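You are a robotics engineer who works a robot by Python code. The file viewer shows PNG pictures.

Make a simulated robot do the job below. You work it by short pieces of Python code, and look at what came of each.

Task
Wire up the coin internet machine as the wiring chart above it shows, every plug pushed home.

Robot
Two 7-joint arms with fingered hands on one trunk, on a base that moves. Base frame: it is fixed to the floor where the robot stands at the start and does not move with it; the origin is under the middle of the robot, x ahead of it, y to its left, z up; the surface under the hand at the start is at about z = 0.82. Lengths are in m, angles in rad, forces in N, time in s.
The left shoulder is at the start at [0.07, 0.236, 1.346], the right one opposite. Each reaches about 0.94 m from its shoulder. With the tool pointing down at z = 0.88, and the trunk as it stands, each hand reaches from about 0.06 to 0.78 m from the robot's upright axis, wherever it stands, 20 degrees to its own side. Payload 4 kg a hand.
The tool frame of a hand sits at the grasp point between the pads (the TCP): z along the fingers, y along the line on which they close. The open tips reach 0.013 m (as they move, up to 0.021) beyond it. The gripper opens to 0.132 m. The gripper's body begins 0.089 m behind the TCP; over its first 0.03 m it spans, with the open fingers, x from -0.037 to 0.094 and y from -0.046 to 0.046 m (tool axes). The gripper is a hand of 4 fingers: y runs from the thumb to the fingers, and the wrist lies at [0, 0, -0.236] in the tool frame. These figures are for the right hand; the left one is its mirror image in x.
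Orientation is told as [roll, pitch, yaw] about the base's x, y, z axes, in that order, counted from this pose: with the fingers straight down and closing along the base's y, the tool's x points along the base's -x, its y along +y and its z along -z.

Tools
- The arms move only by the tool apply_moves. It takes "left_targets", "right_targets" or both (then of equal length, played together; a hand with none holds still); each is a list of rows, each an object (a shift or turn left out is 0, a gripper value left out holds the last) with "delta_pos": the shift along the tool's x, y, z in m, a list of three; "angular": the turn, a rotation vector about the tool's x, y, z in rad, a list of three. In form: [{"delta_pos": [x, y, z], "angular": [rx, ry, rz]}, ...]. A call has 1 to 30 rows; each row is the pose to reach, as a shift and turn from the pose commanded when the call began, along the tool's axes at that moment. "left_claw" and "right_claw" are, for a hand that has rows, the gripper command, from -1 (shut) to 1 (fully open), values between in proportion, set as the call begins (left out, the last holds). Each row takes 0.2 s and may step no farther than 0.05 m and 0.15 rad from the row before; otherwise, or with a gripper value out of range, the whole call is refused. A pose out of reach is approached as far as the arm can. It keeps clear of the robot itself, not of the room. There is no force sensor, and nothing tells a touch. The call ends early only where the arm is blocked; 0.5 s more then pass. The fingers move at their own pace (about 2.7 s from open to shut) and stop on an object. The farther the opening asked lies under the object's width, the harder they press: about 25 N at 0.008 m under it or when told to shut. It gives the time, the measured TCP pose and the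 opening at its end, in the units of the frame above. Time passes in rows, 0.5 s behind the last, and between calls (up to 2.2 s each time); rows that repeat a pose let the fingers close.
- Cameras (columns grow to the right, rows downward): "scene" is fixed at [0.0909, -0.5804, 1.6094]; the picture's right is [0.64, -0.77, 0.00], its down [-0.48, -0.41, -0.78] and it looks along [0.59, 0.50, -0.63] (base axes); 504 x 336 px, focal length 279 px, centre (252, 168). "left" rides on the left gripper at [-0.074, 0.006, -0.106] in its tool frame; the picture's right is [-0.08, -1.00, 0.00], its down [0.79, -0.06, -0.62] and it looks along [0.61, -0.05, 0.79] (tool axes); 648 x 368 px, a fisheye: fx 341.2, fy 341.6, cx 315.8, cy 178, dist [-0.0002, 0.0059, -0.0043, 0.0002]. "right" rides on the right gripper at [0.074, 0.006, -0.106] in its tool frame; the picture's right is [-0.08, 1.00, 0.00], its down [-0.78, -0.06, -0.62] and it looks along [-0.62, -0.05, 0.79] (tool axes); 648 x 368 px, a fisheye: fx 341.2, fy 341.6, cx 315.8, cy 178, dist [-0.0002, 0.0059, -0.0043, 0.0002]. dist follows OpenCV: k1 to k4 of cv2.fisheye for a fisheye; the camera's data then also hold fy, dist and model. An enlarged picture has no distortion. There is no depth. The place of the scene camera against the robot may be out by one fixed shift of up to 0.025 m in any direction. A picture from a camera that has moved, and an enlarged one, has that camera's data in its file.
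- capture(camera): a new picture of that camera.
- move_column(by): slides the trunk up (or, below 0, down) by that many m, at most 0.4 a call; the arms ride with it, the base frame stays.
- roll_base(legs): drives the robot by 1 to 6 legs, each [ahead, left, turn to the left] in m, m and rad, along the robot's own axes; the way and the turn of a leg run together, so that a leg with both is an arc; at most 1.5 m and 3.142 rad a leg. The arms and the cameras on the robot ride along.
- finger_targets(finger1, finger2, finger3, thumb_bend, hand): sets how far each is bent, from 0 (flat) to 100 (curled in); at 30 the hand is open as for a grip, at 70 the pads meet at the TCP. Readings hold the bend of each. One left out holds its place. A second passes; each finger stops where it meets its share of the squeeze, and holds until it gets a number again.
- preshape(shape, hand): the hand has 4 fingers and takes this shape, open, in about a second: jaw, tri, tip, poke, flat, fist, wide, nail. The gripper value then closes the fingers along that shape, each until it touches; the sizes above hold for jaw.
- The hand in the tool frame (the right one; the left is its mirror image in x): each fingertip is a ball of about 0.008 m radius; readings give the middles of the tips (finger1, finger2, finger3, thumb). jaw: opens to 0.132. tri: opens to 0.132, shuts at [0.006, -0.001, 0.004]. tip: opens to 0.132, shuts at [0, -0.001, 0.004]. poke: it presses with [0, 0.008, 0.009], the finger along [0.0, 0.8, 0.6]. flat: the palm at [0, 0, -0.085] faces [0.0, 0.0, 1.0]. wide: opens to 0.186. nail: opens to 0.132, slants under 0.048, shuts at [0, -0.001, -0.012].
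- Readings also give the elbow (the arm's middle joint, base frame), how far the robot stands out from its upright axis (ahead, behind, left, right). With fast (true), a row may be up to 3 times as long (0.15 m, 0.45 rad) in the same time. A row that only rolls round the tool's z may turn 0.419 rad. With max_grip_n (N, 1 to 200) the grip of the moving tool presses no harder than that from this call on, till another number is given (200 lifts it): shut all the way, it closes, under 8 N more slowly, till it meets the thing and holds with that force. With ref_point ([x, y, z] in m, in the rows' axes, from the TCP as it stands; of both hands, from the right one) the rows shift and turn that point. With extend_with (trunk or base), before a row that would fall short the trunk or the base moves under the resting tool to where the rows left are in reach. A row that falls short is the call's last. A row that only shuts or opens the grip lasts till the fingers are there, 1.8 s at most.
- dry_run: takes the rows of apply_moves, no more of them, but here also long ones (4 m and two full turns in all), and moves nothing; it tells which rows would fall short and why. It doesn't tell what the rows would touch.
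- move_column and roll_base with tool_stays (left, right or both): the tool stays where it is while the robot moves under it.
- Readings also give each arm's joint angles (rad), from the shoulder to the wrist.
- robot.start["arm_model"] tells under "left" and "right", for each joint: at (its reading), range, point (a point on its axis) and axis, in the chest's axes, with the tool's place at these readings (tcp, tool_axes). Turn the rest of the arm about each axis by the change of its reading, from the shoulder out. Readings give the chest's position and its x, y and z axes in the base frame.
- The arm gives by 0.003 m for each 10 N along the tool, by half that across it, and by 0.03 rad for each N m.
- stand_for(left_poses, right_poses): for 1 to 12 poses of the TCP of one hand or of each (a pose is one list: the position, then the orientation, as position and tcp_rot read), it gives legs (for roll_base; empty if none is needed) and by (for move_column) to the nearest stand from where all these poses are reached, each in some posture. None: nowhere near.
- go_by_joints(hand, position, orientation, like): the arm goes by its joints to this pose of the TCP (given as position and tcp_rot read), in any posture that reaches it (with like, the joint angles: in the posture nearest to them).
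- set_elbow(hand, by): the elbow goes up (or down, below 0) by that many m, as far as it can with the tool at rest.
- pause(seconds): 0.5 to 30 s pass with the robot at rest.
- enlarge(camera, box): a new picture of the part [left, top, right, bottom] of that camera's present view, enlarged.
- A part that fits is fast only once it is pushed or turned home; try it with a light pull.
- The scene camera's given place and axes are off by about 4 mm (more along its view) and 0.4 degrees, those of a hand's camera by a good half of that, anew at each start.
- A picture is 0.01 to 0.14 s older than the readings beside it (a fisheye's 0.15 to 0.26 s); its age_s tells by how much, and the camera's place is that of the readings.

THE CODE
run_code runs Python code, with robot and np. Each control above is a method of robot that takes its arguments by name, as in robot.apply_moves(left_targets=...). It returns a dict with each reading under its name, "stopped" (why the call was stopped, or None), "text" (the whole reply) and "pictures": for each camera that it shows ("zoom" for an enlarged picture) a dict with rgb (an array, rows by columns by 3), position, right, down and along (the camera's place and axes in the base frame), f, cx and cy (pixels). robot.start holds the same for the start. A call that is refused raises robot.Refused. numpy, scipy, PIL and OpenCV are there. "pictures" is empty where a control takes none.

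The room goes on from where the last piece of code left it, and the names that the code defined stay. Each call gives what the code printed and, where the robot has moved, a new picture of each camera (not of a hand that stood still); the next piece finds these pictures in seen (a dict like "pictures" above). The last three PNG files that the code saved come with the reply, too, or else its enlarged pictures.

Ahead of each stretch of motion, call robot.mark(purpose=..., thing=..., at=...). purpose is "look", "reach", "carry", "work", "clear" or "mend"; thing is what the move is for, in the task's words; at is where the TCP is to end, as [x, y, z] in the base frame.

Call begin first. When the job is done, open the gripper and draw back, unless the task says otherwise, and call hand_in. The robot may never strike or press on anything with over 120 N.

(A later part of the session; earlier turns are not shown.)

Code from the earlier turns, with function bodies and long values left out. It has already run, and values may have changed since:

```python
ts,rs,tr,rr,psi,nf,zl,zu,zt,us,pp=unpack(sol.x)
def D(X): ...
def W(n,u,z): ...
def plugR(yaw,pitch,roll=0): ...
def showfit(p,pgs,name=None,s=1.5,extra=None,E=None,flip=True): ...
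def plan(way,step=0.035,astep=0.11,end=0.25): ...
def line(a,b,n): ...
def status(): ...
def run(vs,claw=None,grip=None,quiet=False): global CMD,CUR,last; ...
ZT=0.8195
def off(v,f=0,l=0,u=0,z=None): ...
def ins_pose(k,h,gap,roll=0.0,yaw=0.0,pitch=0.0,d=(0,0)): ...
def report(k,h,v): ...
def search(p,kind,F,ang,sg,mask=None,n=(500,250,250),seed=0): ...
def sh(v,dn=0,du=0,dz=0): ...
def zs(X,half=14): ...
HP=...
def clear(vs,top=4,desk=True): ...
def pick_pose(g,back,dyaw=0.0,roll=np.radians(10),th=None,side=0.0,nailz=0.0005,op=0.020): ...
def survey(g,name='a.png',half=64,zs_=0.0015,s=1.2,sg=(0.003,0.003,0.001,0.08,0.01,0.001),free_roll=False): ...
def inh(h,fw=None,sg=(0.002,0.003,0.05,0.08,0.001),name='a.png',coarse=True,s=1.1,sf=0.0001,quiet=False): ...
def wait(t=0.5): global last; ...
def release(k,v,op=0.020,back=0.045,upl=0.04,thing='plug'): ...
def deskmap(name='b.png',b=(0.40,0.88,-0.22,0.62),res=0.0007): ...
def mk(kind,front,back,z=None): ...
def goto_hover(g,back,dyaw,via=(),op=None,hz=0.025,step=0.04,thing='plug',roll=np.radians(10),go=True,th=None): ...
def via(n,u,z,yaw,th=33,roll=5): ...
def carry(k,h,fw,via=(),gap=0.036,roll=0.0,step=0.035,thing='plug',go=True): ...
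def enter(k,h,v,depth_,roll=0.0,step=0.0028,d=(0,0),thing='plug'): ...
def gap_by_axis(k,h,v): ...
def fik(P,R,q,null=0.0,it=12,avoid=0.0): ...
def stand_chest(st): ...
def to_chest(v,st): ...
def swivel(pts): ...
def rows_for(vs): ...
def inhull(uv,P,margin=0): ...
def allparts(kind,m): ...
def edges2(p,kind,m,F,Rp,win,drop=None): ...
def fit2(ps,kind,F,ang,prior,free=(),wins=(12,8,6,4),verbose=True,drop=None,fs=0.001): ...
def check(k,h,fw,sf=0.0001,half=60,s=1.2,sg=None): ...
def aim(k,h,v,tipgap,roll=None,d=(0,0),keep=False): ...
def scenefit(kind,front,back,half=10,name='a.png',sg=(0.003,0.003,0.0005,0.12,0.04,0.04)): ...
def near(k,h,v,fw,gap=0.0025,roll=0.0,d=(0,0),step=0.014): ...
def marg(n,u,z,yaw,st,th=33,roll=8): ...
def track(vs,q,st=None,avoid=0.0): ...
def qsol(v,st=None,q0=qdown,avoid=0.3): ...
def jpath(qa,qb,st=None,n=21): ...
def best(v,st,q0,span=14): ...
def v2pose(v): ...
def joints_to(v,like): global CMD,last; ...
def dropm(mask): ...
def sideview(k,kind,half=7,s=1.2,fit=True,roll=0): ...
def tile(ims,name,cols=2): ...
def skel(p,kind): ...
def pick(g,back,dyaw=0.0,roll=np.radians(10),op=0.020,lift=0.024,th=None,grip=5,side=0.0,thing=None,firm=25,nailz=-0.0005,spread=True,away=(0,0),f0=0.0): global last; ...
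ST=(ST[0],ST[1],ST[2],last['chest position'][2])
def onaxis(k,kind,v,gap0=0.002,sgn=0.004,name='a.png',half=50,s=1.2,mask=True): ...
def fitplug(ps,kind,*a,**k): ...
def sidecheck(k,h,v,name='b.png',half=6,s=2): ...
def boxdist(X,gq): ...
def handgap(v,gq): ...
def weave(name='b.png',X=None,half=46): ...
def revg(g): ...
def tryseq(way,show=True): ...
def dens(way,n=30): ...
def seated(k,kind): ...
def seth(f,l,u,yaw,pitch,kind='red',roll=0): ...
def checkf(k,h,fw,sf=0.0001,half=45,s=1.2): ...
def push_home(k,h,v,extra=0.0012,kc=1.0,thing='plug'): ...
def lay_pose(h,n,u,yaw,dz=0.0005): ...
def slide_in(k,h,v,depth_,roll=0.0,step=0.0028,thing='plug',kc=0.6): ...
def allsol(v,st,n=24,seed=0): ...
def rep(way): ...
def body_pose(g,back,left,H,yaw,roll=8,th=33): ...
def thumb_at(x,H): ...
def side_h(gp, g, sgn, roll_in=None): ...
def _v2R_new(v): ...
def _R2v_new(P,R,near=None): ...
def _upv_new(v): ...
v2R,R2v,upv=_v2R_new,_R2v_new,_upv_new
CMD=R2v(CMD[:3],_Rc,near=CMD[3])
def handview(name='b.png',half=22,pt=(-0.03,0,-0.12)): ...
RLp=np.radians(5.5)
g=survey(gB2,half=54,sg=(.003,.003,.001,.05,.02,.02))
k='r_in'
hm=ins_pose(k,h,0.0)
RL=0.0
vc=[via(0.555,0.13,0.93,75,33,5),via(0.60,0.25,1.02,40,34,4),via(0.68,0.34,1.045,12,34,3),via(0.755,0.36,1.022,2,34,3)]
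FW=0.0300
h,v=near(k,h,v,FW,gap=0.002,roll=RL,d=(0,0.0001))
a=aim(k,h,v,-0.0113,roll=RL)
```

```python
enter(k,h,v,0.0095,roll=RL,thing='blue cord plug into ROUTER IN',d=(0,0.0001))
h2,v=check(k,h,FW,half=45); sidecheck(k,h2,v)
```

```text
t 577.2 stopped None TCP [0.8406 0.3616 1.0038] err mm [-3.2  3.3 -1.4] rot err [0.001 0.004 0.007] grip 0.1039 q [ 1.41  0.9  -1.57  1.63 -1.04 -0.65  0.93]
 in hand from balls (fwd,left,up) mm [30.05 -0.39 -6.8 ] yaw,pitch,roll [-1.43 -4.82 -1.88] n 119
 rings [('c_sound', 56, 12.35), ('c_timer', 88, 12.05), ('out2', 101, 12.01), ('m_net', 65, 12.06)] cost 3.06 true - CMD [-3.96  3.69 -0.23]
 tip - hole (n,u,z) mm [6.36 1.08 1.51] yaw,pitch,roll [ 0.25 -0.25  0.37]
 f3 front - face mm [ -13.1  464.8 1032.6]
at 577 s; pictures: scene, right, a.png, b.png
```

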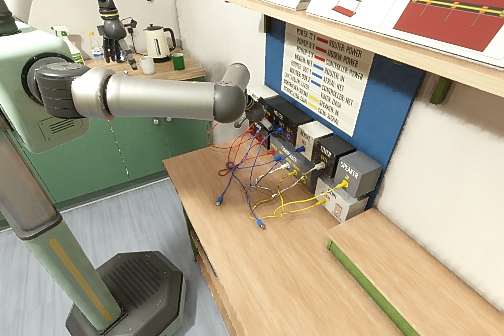

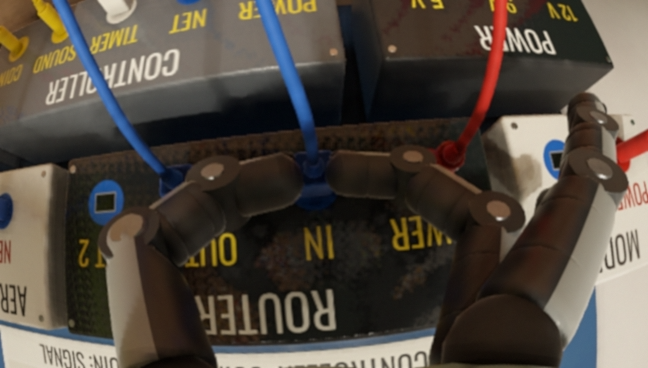

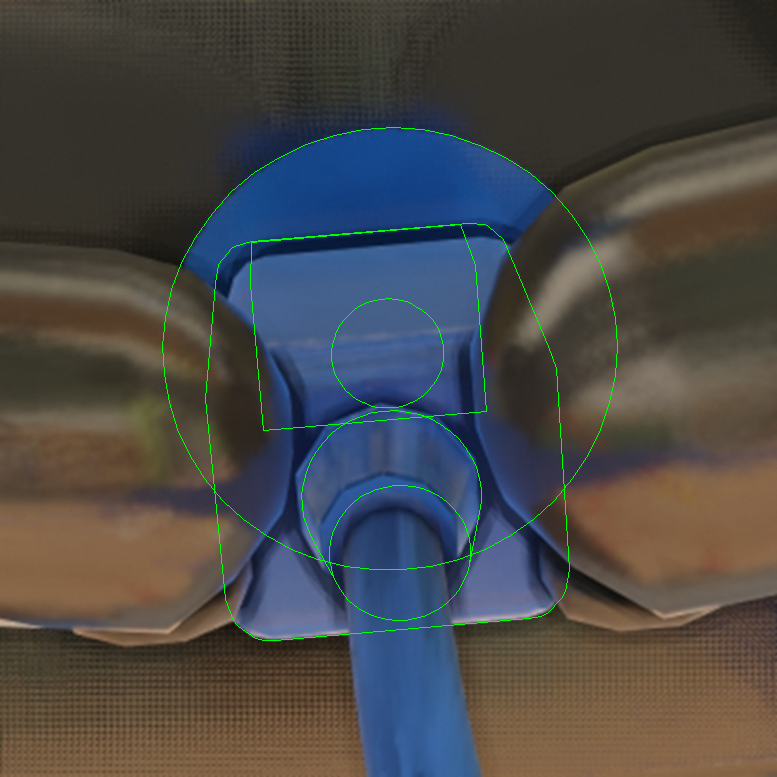

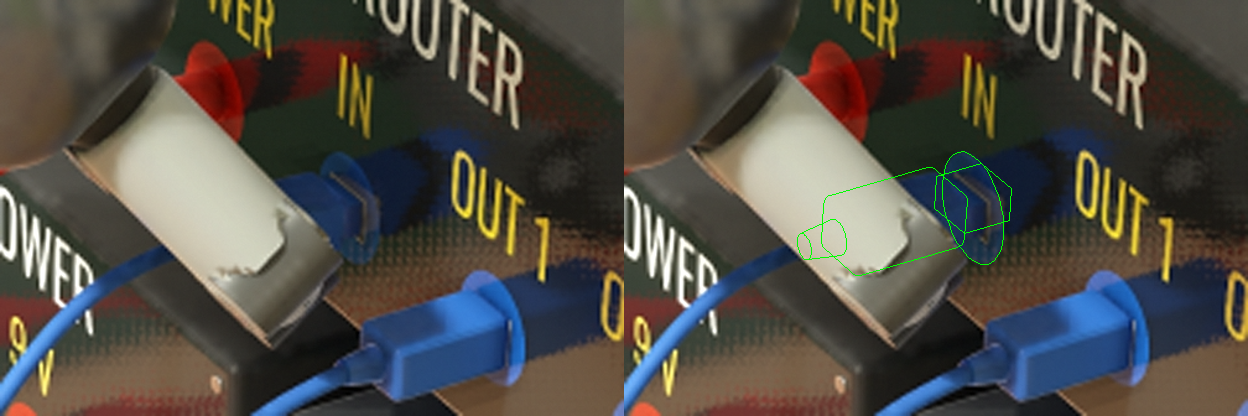

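```python
h2=inh(h,FW,name='a.png',sg=(.0005,.0005,.02,.02,.02),coarse=False); report(k,h2,v)
o=onaxis(k,'blue',v)
```

```text
 in hand from balls (fwd,left,up) mm [30.   -0.22 -7.55] yaw,pitch,roll [-1.49 -4.05 -2.42] n 105
 tip - hole (n,u,z) mm [6.36 1.25 0.91] yaw,pitch,roll [ 0.15  0.51 -0.16]
r_in front-hole [-1.83  0.1   0.12] ang [-1.5 -1.1 -0.2] front from balls [33.6 -0.3 -5.8] 122
at 577 s; pictures: a.png
```

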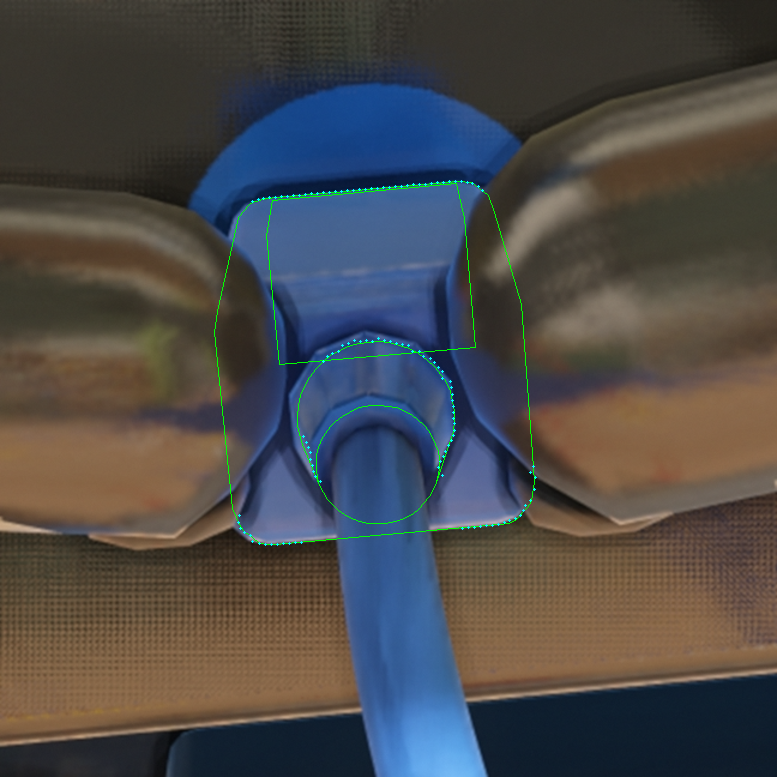

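```python
v_prev=v.copy(); c=sh(CMD,0.0005,-0.0007,-0.0003); e=sh(c,0.0068)
robot.mark(purpose='work',thing='blue cord plug home in ROUTER IN',at=e[:3].tolist())
run([c]+line(c,e,4),quiet=True); wait()
h3,v=check(k,h2,None,half=45); print(np.array(gap_by_axis(k,h3,v))*1000,'hand moved',D(v[:3]-v_prev[:3])*1000)
a1,a2=sideview(k,'blue',half=4); tile([a1,a2],'b.png')
```

```text
t 579.0 stopped None TCP [0.8434 0.3617 1.0027] err mm [-7.8  4.1 -2.2] rot err [-0.002  0.005  0.01 ] grip 0.1039 q [ 1.41  0.89 -1.57  1.61 -1.03 -0.64  0.91]
 in hand from balls (fwd,left,up) mm [29.42 -0.83 -7.09] yaw,pitch,roll [-2.79 -6.56 -2.64] n 112
 rings [('c_sound', 59, 12.16), ('c_timer', 88, 12.18), ('out2', 120, 12.14), ('r_in', 46, 11.71), ('m_net', 56, 12.17), ('m_pow', 51, 12.15)] cost 2.18 true - CMD [-6.79  3.86 -0.55]
 tip - hole (n,u,z) mm [10.23 -0.04  0.19] yaw,pitch,roll [-0.89 -2.03 -0.4 ]
 f3 front - face mm [  -8.9  464.3 1031.8]
[-0.801   1.0568] hand moved [ 4.4763 -0.5266 -0.6179]
r_in ring (72, np.float64(12.09), array([ 0. , -0.4, -0. ])) front - hole [0.8  0.33 0.02] [-0.2 -0.3  0. ] 48
at 579 s; pictures: scene, right, a.png, b.png
```

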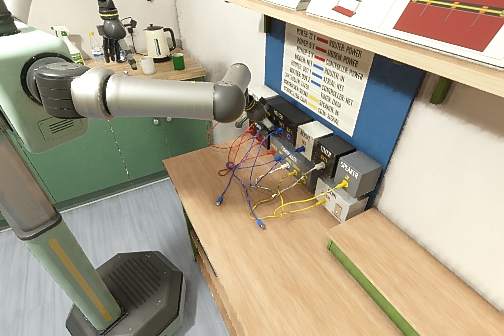

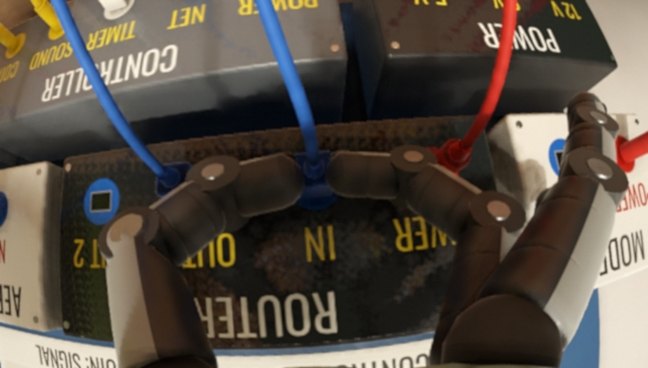

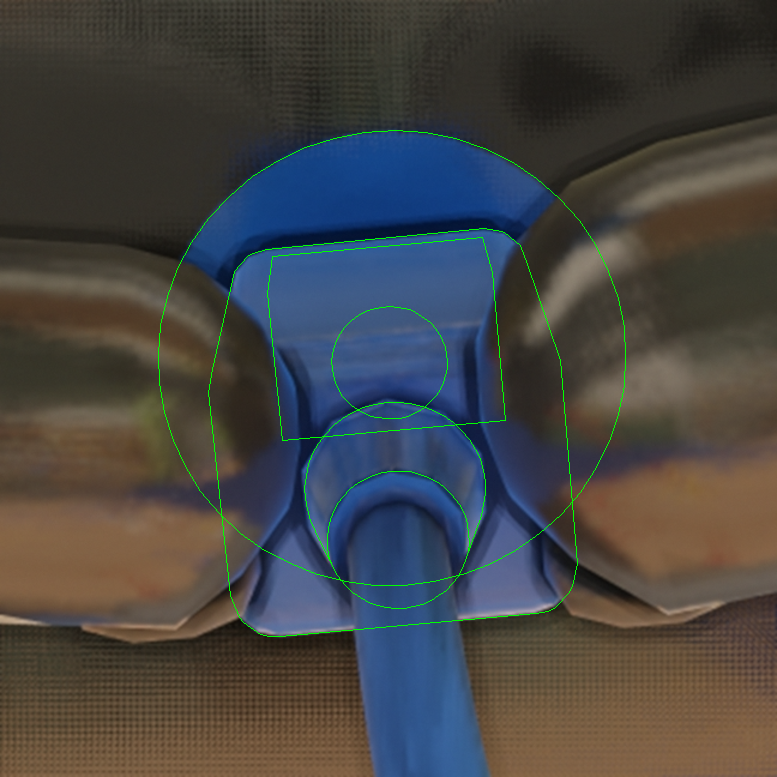

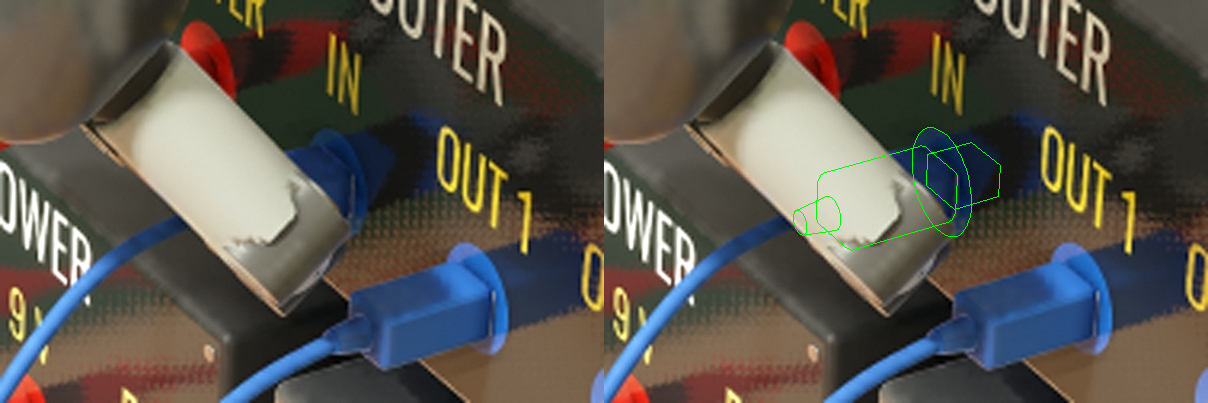

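```python
release(k,v,0.0175,thing='blue cord plug in ROUTER IN'); wait()
a1,a2=sideview('r_in','blue',half=4); b1,b2=sideview('out1','blue',half=4); tile([a1,a2,b1,b2],'b.png')
weave('a.png',X=W(0.63,0.07,0.825),half=10)
deskmap('c.png',b=(0.48,0.86,-0.05,0.5),res=0.0004)
```

```text
t 581.4 stopped None TCP [0.7957 0.3603 1.0447] err mm [-0.5  0.8  0.4] rot err [0.001 0.002 0.002] grip 0.0171 q [ 1.46  0.94 -1.52  1.83 -1.25 -0.68  1.13]
t 581.9 stopped None TCP [0.7958 0.3605 1.0447] err mm [-0.4  1.1  0.4] rot err [0.002 0.004 0.002] grip 0.0171 q [ 1.46  0.94 -1.52  1.83 -1.25 -0.68  1.13]
r_in ring (83, np.float64(12.12), array([ 0. , -0.5, -0. ])) front - hole [0.07 0.06 0.03] [-0.7 -0.8  0.1] 85
out1 ring (85, np.float64(12.17), array([ 0. , -0.4, -0.1])) front - hole [-0.27 -0.02  0.08] [-0.1 -0.   0. ] 85
at 582 s; pictures: scene, right, b.png, a.png, c.png
```

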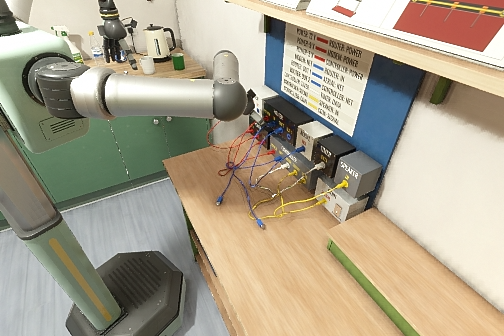

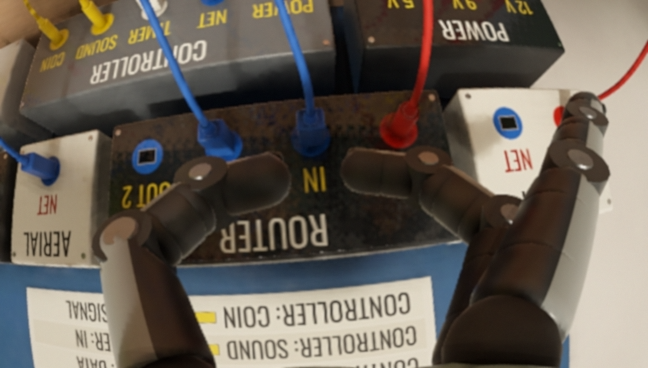

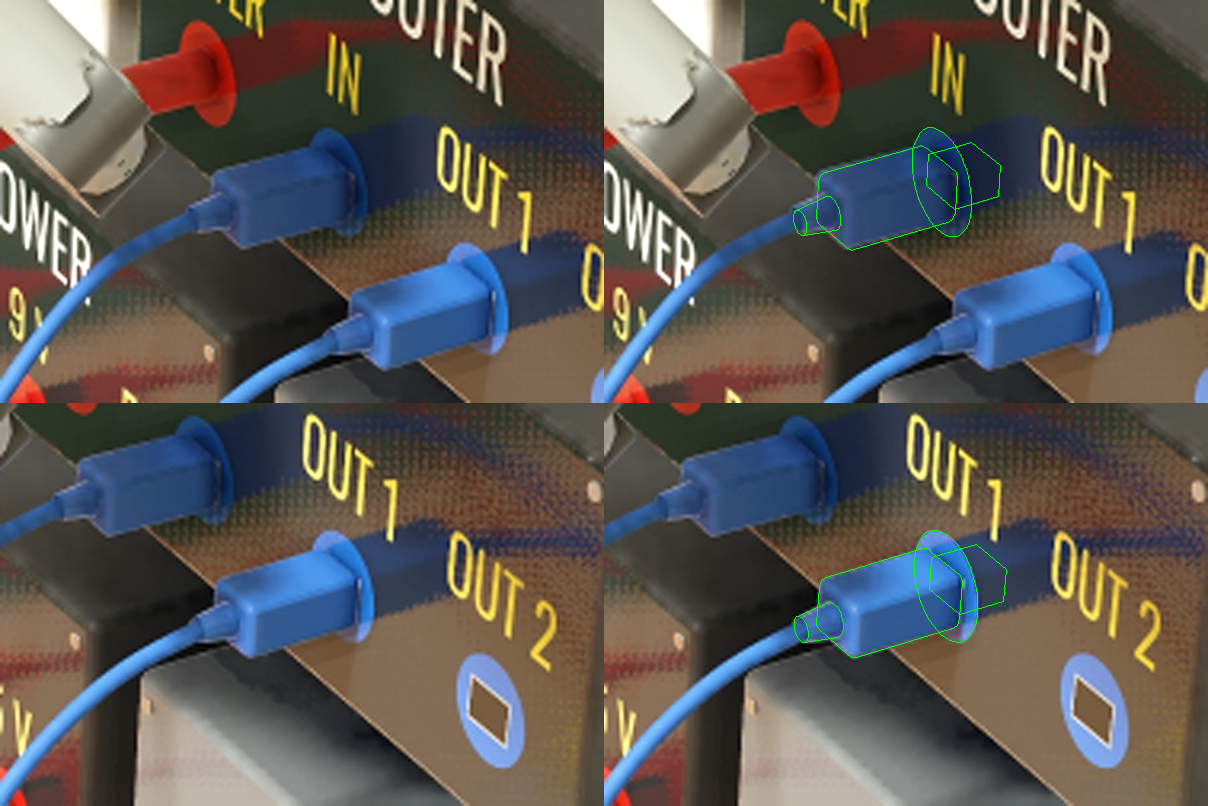

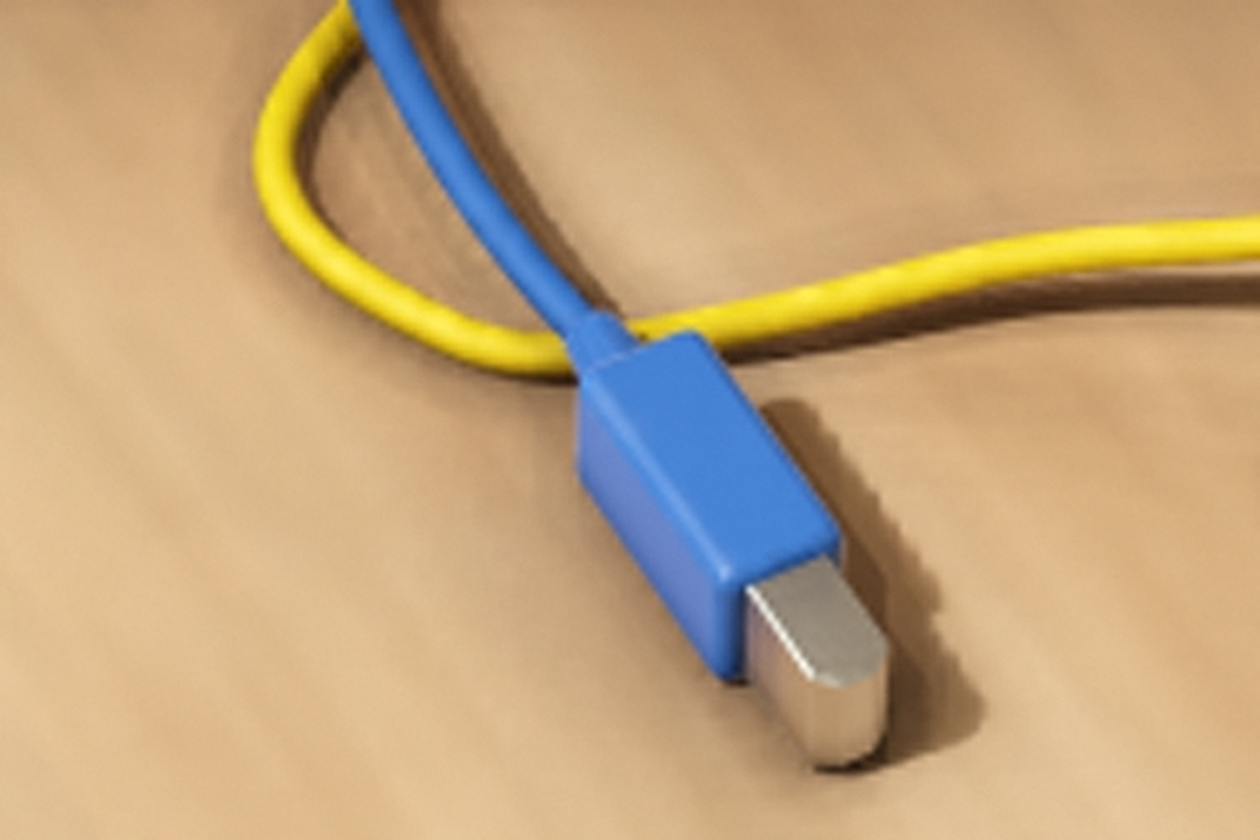

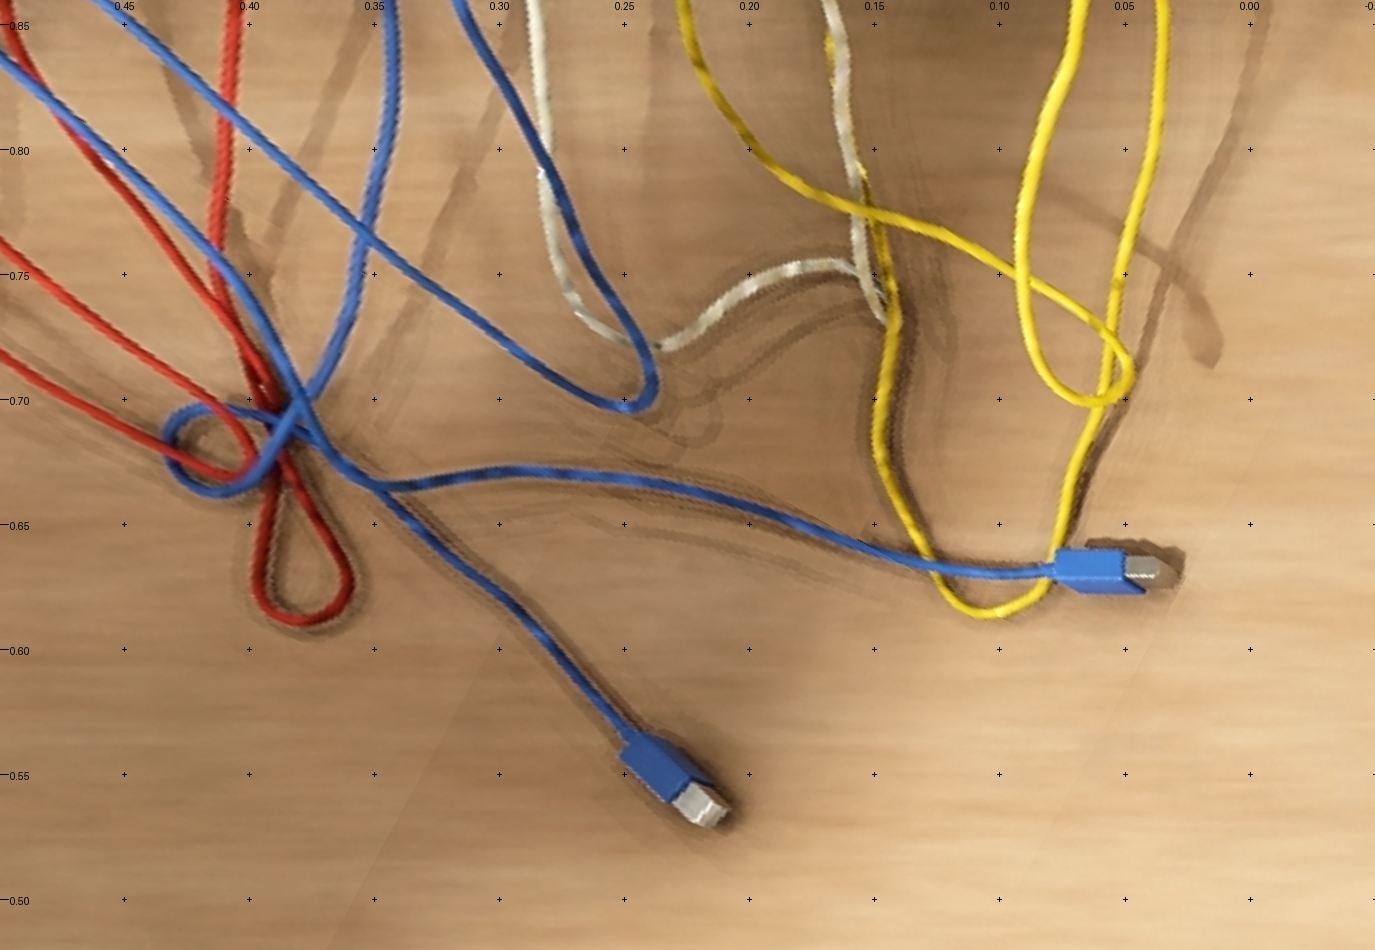

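```python
gS=mk('blue',(0.627,0.043),(0.627,0.071),z=ZT+0.0075); gS['ang'][2]=-np.pi/2; gS['R']=plugR(*gS['ang'])
ps=zs(gS['F']-gS['R'][:,0]*0.012,10)
F_,a_=search(ps,'blue',gS['F'],gS['ang'],[0.003,0.003,0.0005,0.15,0.02,0.03])
gS=fit2([ps],'blue',F_,a_,[0.005,0.005,0.0005,0.2,0.06,0.1],wins=(12,8,6,4)); showfit(ps,[gS],'a.png',1.5,flip=False)
gS['ang'][1]=0; gS['ang'][2]=-np.pi/2; gS['R']=plugR(*gS['ang'])
THp=np.radians(40); RLp=np.radians(8)
gp=pick_pose(gS,0.0275,0,RLp,THp,op=0.0195); print(np.degrees(gp[3]-psi)); clear([gp])
h0=side_h(gp,gS,1); hm=ins_pose('m_net',h0,0.0); print(np.degrees(hm[3:]-[psi,0,0])); clear([hm])
for nm in ('gbox','palm0','palm1','wr1','wr2','cam','tpip','f3tip'): print(nm,D(hm[:3]+v2R(hm)@np.array(HP[nm][:3])).round(3),HP[nm][3])
gC2=scenefit('blue',(0.5415,0.2213),(0.561,0.241),name=None)
for cz in (1.3444,1.40,1.45):
    st=(ST[0],ST[1],ST[2],cz)
    for nm,vv in dict(pick=gp,mnet=hm,C2=pick_pose(gC2,0.028,np.radians(8),RLp,np.radians(30))).items():
        o=allsol(vv,st,n=14); print(cz,nm,[(round(float(m),2),q.round(1).tolist(),round(sw)) for m,q,sw in o[:3]])
```

```text
blue F [0.63   0.0433 0.8271] yaw,pitch,roll deg [-91.08   0.38 -90.21] {} sd [0.35 0.29 0.5 ] [0.4  0.83 0.97] n [110] cost 3.1
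-91.08118692934792
 clear mm [('tdip', 'desk', 3.7), ('f1tip', 'desk', 4.6), ('f1dip', 'desk', 13.3), ('f2dip', 'desk', 13.9)]
[-6.9325 33.9718 90.0589]
 clear mm [('f3dip', 'MODEM', 17.1), ('ttip', 'MODEM', 20.3), ('f3dip', 'ROUTER', 20.6), ('f2tip', 'MODEM', 21.2)]
gbox [0.798 0.363 1.008] 0.02
palm0 [0.816 0.407 0.967] 0.006
palm1 [0.788 0.374 0.967] 0.006
wr1 [0.731 0.36  1.007] 0.045
wr2 [0.695 0.317 1.006] 0.058
cam [0.716 0.464 1.012] 0.022
tpip [0.814 0.459 0.953] 0.015
f3tip [0.855 0.475 1.109] 0.008
blue F [0.5414 0.2209 0.8261] yaw,pitch,roll deg [-134.1    -0.2     1.63] {} sd [0.35 0.39 0.5 ] [0.48 0.71 1.56] n [100] cost 2.4
1.3444 pick [(0.24, [-0.1, 0.7, -0.2, 1.7, -0.0, -1.8, 0.6], -53), (0.12, [1.5, -0.3, 2.4, 1.7, 0.0, 0.1, -2.5], 125), (0.11, [0.4, -0.3, 0.7, 1.5, 1.3, -0.5, -1.7], 40)]
1.3444 mnet [(1.05, [0.4, 0.7, -0.7, 1.4, 0.1, 0.2, 0.8], -57), (0.68, [0.3, 0.3, -0.0, 1.3, -0.6, 0.1, 0.2], -23), (0.33, [0.4, -0.1, 0.6, 1.2, -1.0, -0.2, -0.2], 13)]
1.3444 C2 [(0.08, [1.6, 0.4, -2.5, 1.6, -1.2, 0.2, -2.6], -148)]
1.4 pick [(0.36, [-0.0, 0.7, -0.3, 1.5, -0.0, -1.6, 0.7], -55), (0.36, [0.0, 0.6, -0.2, 1.5, -0.7, -1.6, 1.2], -54), (0.19, [0.3, -0.2, 0.6, 1.4, 1.3, -0.5, -1.4], 33)]
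1.4 mnet [(0.99, [0.4, 0.6, -0.8, 1.2, 0.1, 0.4, 0.8], -58), (0.55, [0.3, 0.1, 0.2, 1.1, -0.7, 0.2, -0.0], -12), (0.4, [1.0, 0.6, -2.2, 1.0, 1.0, -0.1, 1.6], -111)]
1.4 C2 [(0.14, [1.4, 0.4, -2.4, 1.4, -1.2, 0.1, -2.6], -147), (0.02, [0.1, 0.3, -0.2, 1.5, 0.0, -2.0, 1.2], -24)]
1.45 pick [(0.54, [0.2, 0.7, -0.4, 1.3, -0.9, -1.5, 1.6], -69), (0.27, [0.3, -0.1, 0.5, 1.2, 1.2, -0.6, -1.1], 26), (0.16, [1.2, -0.2, 2.4, 1.4, 0.1, 0.2, -2.3], 119)]
1.45 mnet [(0.9, [0.5, 0.5, -0.8, 1.0, 0.2, 0.5, 0.8], -58), (0.75, [0.4, 0.3, -0.3, 0.9, -0.3, 0.5, 0.3], -37), (0.46, [0.5, 0.1, 0.5, 0.7, -1.0, 0.1, -0.5], -2)]
1.45 C2 [(0.17, [1.3, 0.4, -2.4, 1.2, -1.1, 0.1, -2.7], -149), (0.16, [0.1, 0.3, -0.3, 1.4, 0.0, -1.8, 1.2], -25), (0.04, [1.3, -0.4, 2.5, 1.4, 0.4, 0.5, -1.7], 140)]
at 582 s; pictures: a.png
```

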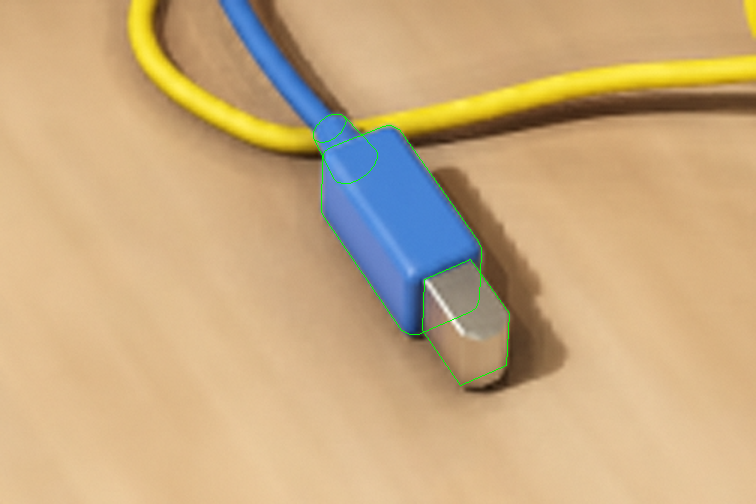

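```python
P1=via(0.665,0.26,1.04,-20,36,6); top=off(gp,u=0.085,f=-0.008)
robot.mark(purpose='reach',thing='blue cord plug for MODEM NET',at=gp[:3].tolist())
if tryseq(dens([sh(CMD,-0.06,0,0.01),P1])):
    run(plan([sh(CMD,-0.06,0,0.01),P1],step=0.04),quiet=True)
    last=robot.move_column(by=0.1,tool_stays='right'); print(last['stopped'],last['chest position'],last['trunk travel left (down, up)'] if 'trunk travel left (down, up)' in last else ''); status()
    ST2=(ST[0],ST[1],ST[2],last['chest position'][2])
    qa=np.array(last['right_joint angles'])
    mp,qp,_=best(gp,ST2,[0.2,0.7,-0.4,1.3,-0.9,-1.5,1.6]); qb,e_,mb,_=fik(*to_chest(top,ST2),qp,it=30); print(round(mp,2),qp.round(2),round(mb,2),qb.round(2))
    jp=jpath(qa,qb,ST2); clear([x[0] for x in jp])
    for vv,el in jp[::4]: print(D(vv[:3]).round(3),np.degrees(vv[3:]-[psi,0,0]).round(0),el.round(2))
```

```text
OK
None [0.2251, 0.366, 1.4409] [-0.92, 0.02]
t 585.9 stopped None TCP [0.6658 0.2604 1.0383] err mm [ 0.8  0.4 -1.7] rot err [0.    0.004 0.005] grip 0.0171 q [ 1.75  0.95 -2.32  2.17 -1.11 -0.86  1.92]
0.51 [ 0.15  0.68 -0.4   1.28 -0.92 -1.5   1.59] 0.15 [ 0.04  0.45  0.12  1.53 -1.22 -1.86  1.48]
 clear mm [('f3tip', 'ROUTER', 26.9), ('f1tip', 'ROUTER', 29.2), ('f3dip', 'ROUTER', 46.1), ('f1dip', 'ROUTER', 48.2)]
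[0.662 0.258 1.042] [-20.  36.   6.] [0.53 0.06 1.46]
[0.708 0.383 1.068] [-18.  42.  19.] [0.54 0.09 1.39]
[0.74  0.443 1.094] [-27.  44.  30.] [0.53 0.12 1.32]
[0.77  0.403 1.081] [-45.  39.  34.] [0.49 0.12 1.24]
[0.755 0.268 1.007] [-67.  36.  26.] [0.42 0.12 1.17]
[0.631 0.073 0.91 ] [-91.  40.   8.] [0.32 0.1  1.13]
at 586 s; pictures: scene, right, left
```

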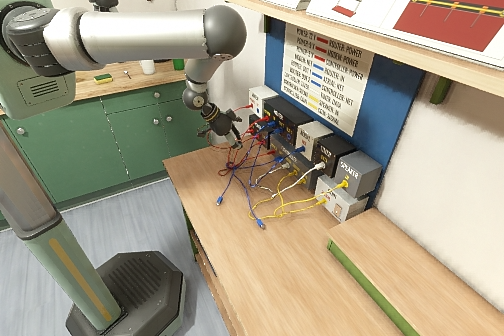

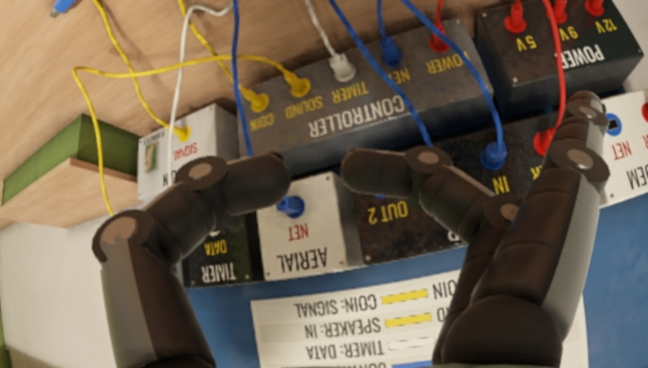

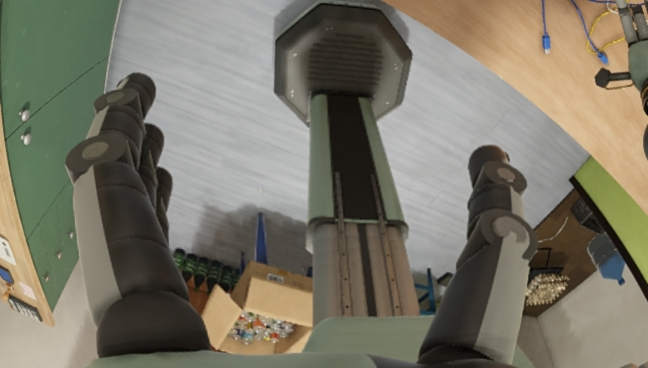

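```python
def nullsweep(v,q,st,s=0.1,n=30):
    P,R=to_chest(v,st); c,C=stand_chest(st); q,e,m,pts=fik(P,R,q,it=30); out=[]
    for i in range(n):
        out.append((round(np.degrees(swivel(pts))),round(float(m),2),q.round(1).tolist(),D(C@pts[3]+c).round(2).tolist()))
        q,e,m,pts=fik(P,R,q,null=s)
        if e>2e-3 or m<-0.15: break
    return out
for o in nullsweep(CMD,qa,ST2,0.16,26)[::2]: print(o)
```

```text
(-126, 0.25, [1.7, 0.9, -2.3, 2.2, -1.1, -0.9, 1.9], [0.53, 0.06, 1.46])
(-118, 0.27, [1.6, 1.0, -2.1, 2.1, -1.2, -0.9, 1.9], [0.52, 0.04, 1.43])
(-111, 0.18, [1.4, 1.1, -1.9, 2.1, -1.3, -0.9, 1.8], [0.5, 0.03, 1.4])
(-105, 0.1, [1.2, 1.1, -1.6, 2.1, -1.4, -1.0, 1.8], [0.49, 0.02, 1.37])
(-99, 0.03, [1.0, 1.1, -1.4, 2.1, -1.4, -1.0, 1.7], [0.48, 0.01, 1.35])
(-93, -0.05, [0.8, 1.1, -1.1, 2.1, -1.5, -1.0, 1.7], [0.47, 0.01, 1.32])
(-85, -0.15, [0.6, 1.0, -0.9, 2.1, -1.6, -1.1, 1.7], [0.45, 0.01, 1.29])
at 586 s; pictures: none, as the robot has not moved
```

```python
for nm,mid in dict(a=[via(0.63,0.12,0.95,-30,36,8)],b=[via(0.62,0.10,0.95,-10,33,35),via(0.62,0.08,0.93,-60,36,20)],c=[via(0.60,0.05,0.92,-10,25,10),via(0.62,0.07,0.91,-60,25,10)],d=[via(0.62,0.15,0.98,-10,40,60),via(0.62,0.08,0.94,-70,40,35)]).items():
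    print(nm,rep(mid+[top,gp]))
for pose_ in ((0.63,0.10,0.93,-20,33,8),(0.63,0.10,0.93,-40,33,8),(0.63,0.10,0.94,-25,33,22),(0.62,0.08,0.92,0,40,10),(0.63,0.10,0.93,-50,40,10),(0.64,0.12,0.96,-20,36,15)):
    vv=via(*pose_); q_,mn,_=track(line(CMD,vv,8),qa,ST2,avoid=0.1); o=nullsweep(vv,q_,ST2,0.12,40)
    o2=[x for x in o if x[0]<-55]; print(pose_,round(mn,2),'min margin',min(x[1] for x in o2),'to',o2[-1])
```

```text
a OK
b OK
c OK
d OK
(0.63, 0.1, 0.93, -20, 33, 8) 0.28 min margin 0.37 to (-60, 0.53, [-0.6, 0.6, 0.3, 2.0, -0.5, -0.9, -0.1], [0.18, -0.01, 1.19])
(0.63, 0.1, 0.93, -40, 33, 8) 0.28 min margin 0.41 to (-58, 0.52, [-0.5, 0.7, 0.2, 2.0, -0.4, -1.2, 0.2], [0.21, -0.01, 1.19])
(0.63, 0.1, 0.94, -25, 33, 22) 0.28 min margin 0.19 to (-59, 0.51, [-0.6, 0.5, 0.5, 2.0, -0.6, -0.7, 0.0], [0.15, -0.0, 1.19])
(0.62, 0.08, 0.92, 0, 40, 10) 0.25 min margin 0.12 to (-63, 0.48, [-0.7, 0.5, 0.5, 1.9, -0.6, -0.5, -0.5], [0.13, 0.0, 1.19])
(0.63, 0.1, 0.93, -50, 40, 10) 0.28 min margin 0.44 to (-57, 0.56, [-0.4, 0.7, -0.2, 2.0, 0.7, -1.3, -0.5], [0.23, -0.0, 1.18])
(0.64, 0.12, 0.96, -20, 36, 15) 0.28 min margin 0.34 to (-56, 0.46, [-0.6, 0.6, 0.4, 2.1, -0.5, -0.8, -0.1], [0.16, -0.0, 1.18])
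at 586 s; pictures: scene
```

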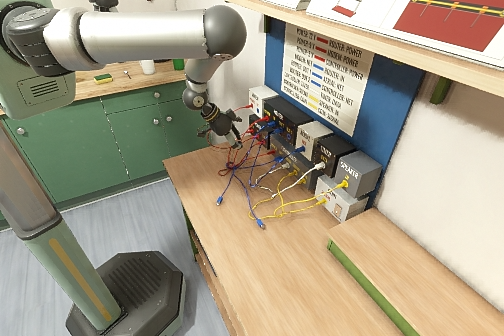

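```python
ok=goto_hover(gS,0.0275,0,via=[via(0.63,0.12,0.96,-35,36,8),top],op=0.0195,thing='blue cord plug for MODEM NET',roll=RLp,th=THp,step=0.035)
print(D(np.array(last['right_elbow'])))
g=survey(gS,half=54,sg=(.003,.003,.001,.05,.02,.02))
weave('b.png',X=W(0.68,0.08,0.85),half=22)
```

```text
clear mm [('tdip', 'desk', 3.7), ('f1tip', 'desk', 4.6), ('f1dip', 'desk', 13.3), ('f2dip', 'desk', 14.0)]
t 590.6 stopped None TCP [0.6308 0.0655 0.8486] err mm [-0.4  0.  -1. ] rot err [ 0.002 -0.003  0.004] grip 0.0184 q [ 1.12  0.78 -2.07  1.31 -1.28 -0.59  2.77]
[0.5224 0.1045 1.3094]
blue F [0.6228 0.0455 0.8252] yaw,pitch,roll deg [-99.24  -0.36 -89.7 ] {} sd [0.36 0.66 0.27] [0.24 0.41 0.41] n [138] cost 13.8
 from balls [ 27.5  -6.1 -32.6] yaw rel -8.3
at 591 s; pictures: scene, right, a.png, b.png
```

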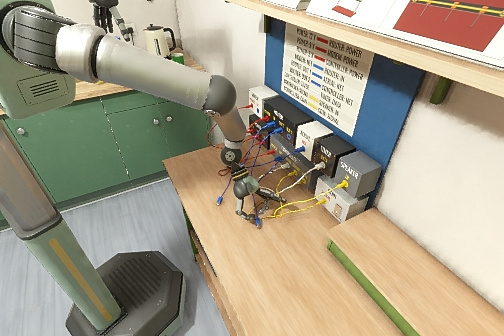

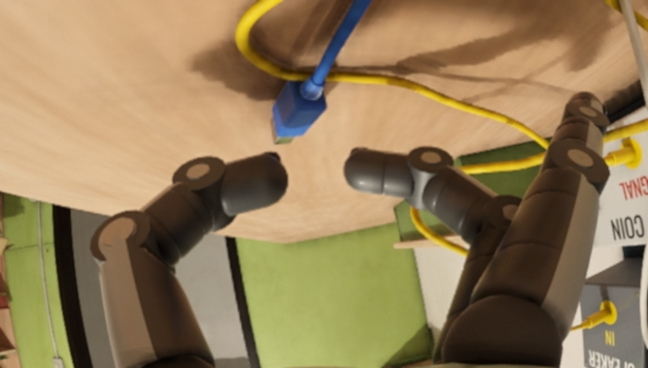

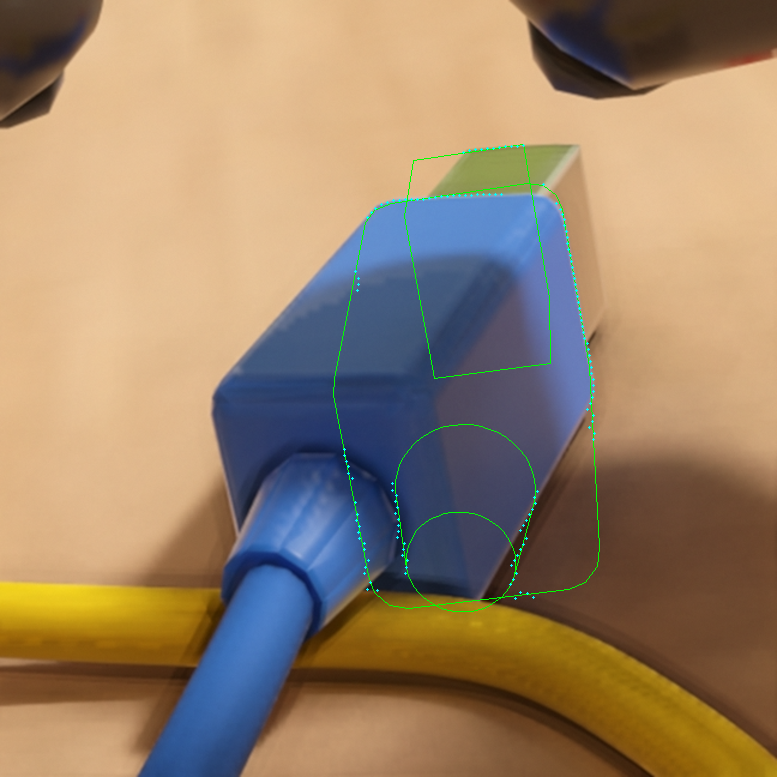

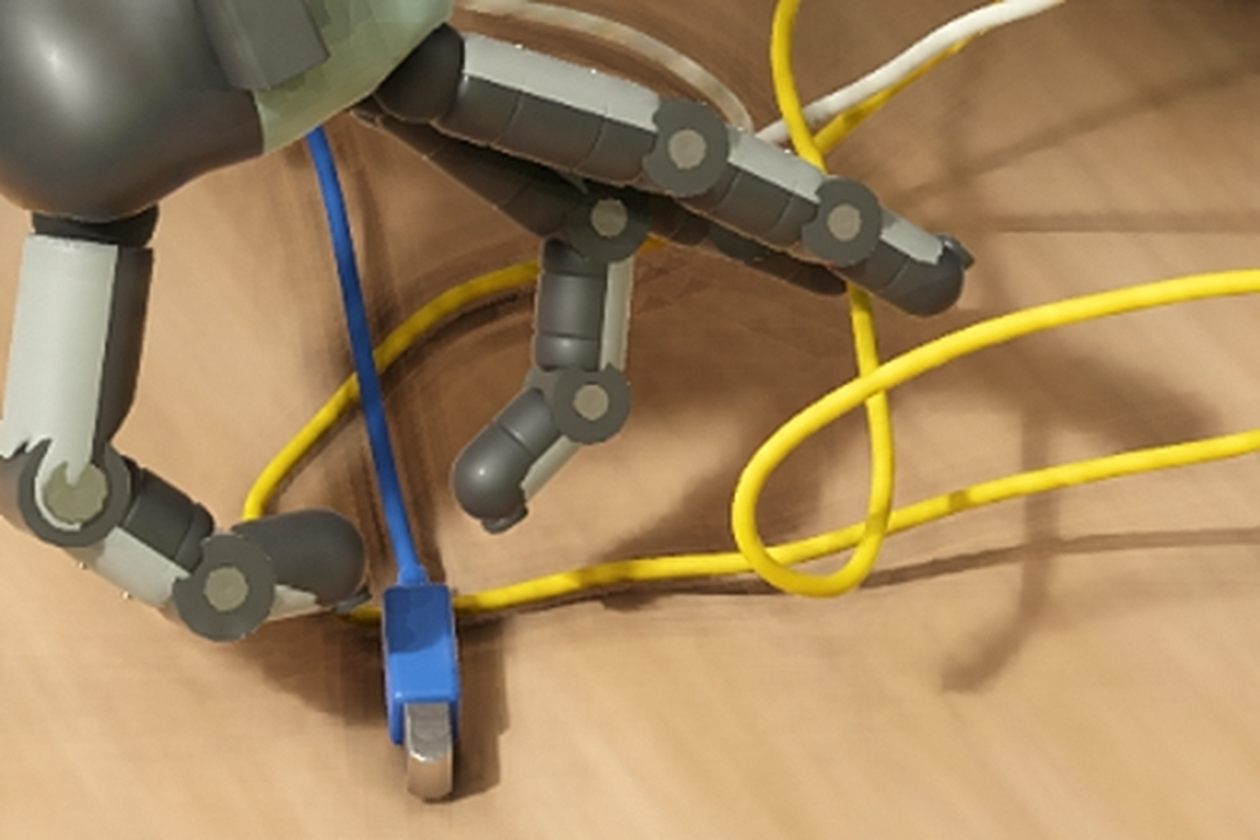

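```python
g_=mk('blue',(0.6225,0.046),(0.633,0.071),z=ZT+0.0075); g_['ang'][2]=-np.pi/2; g_['R']=plugR(*g_['ang'])
g=survey(g_,half=58,sg=(.003,.003,.001,.08,.02,.02))
for dy in (0,6,12):
    for th in (40,36):
        gp=pick_pose(g,0.0275,np.radians(dy),RLp,np.radians(th),op=0.0195); print(dy,th,round(np.degrees(gp[3]-psi)),rep([off(gp,u=0.02),gp,off(gp,u=0.035)]))
deskmap('c.png',b=(0.48,0.86,-0.05,0.5),res=0.0005)
```

```text
blue F [0.6224 0.0513 0.8268] yaw,pitch,roll deg [-115.47   -0.01  -90.31] {} sd [0.11 0.2  0.09] [0.12 0.14 0.35] n [296] cost 8.6
 from balls [ 21.7  -6.6 -31. ] yaw rel -24.5
0 40 -115 OK
0 36 -115 OK
6 40 -109 OK
6 36 -109 OK
12 40 -103 OK
12 36 -103 OK
at 591 s; pictures: scene, a.png, c.png
```

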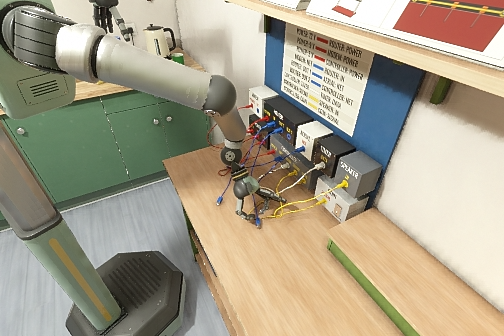

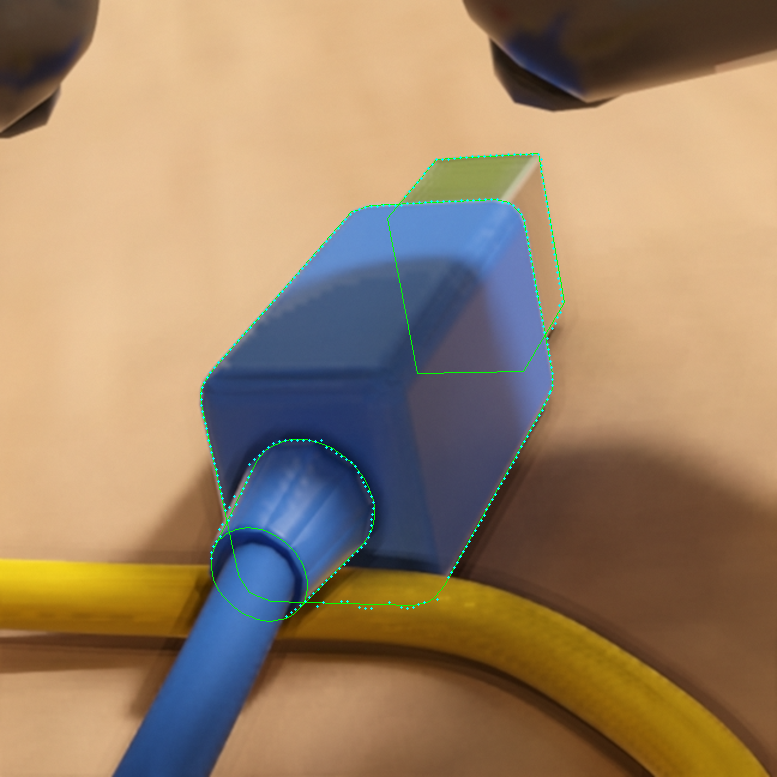

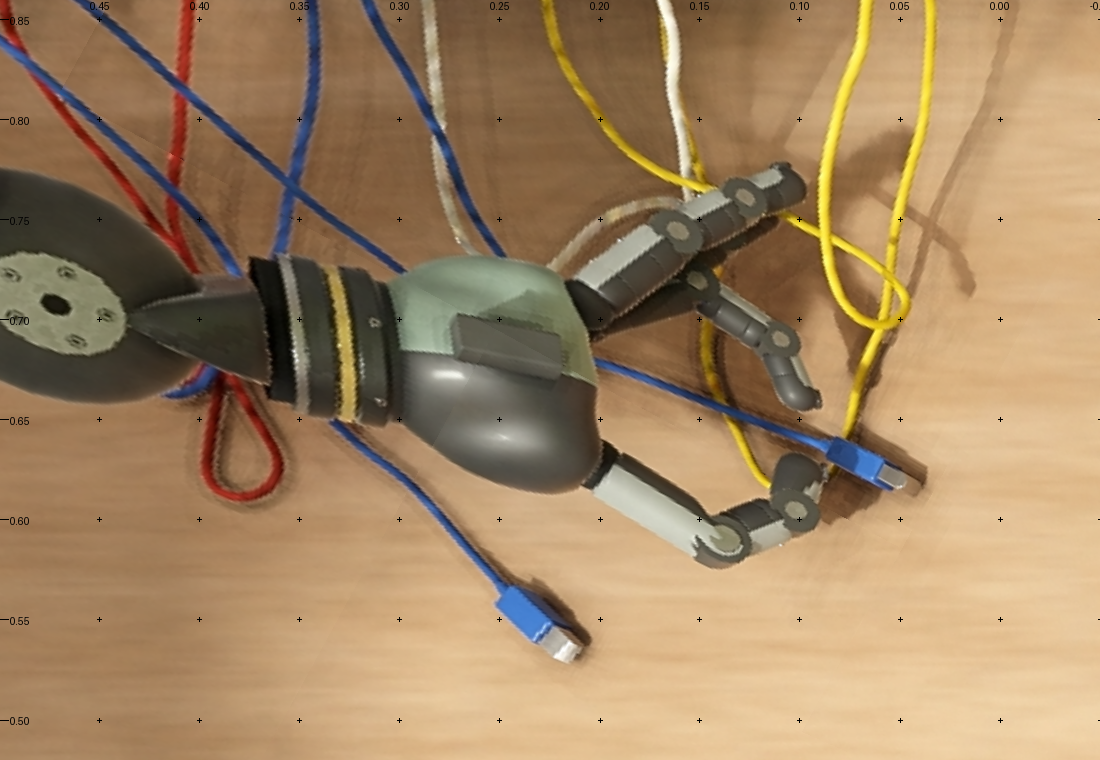

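```python
THp=np.radians(39)
gp=pick_pose(g,0.027,np.radians(2),RLp,THp,op=0.0195); hv=off(gp,u=0.021)
run(plan([hv],step=0.015,astep=0.09)+[hv],quiet=True); wait(); print(D(np.array(last['right_elbow'])))
g=survey(g,half=54,sg=(.003,.003,.001,.08,.02,.02))
weave('b.png',X=W(0.68,0.08,0.85),half=22)
```

```text
t 593.6 stopped None TCP [0.6324 0.0712 0.8454] err mm [ 0.1  0.6 -0.1] rot err [0.002 0.    0.005] grip 0.0184 q [ 1.08  0.66 -1.97  0.96 -1.37 -0.32  2.88]
[0.5249 0.1409 1.2956]
blue F [0.6219 0.0509 0.8277] yaw,pitch,roll deg [-116.06   -0.    -89.88] {} sd [0.17 0.18 0.08] [0.1  0.15 0.23] n [250] cost 6.2
 from balls [ 29.7  -0.  -26.6] yaw rel -2.7
at 594 s; pictures: scene, right, a.png, b.png
```

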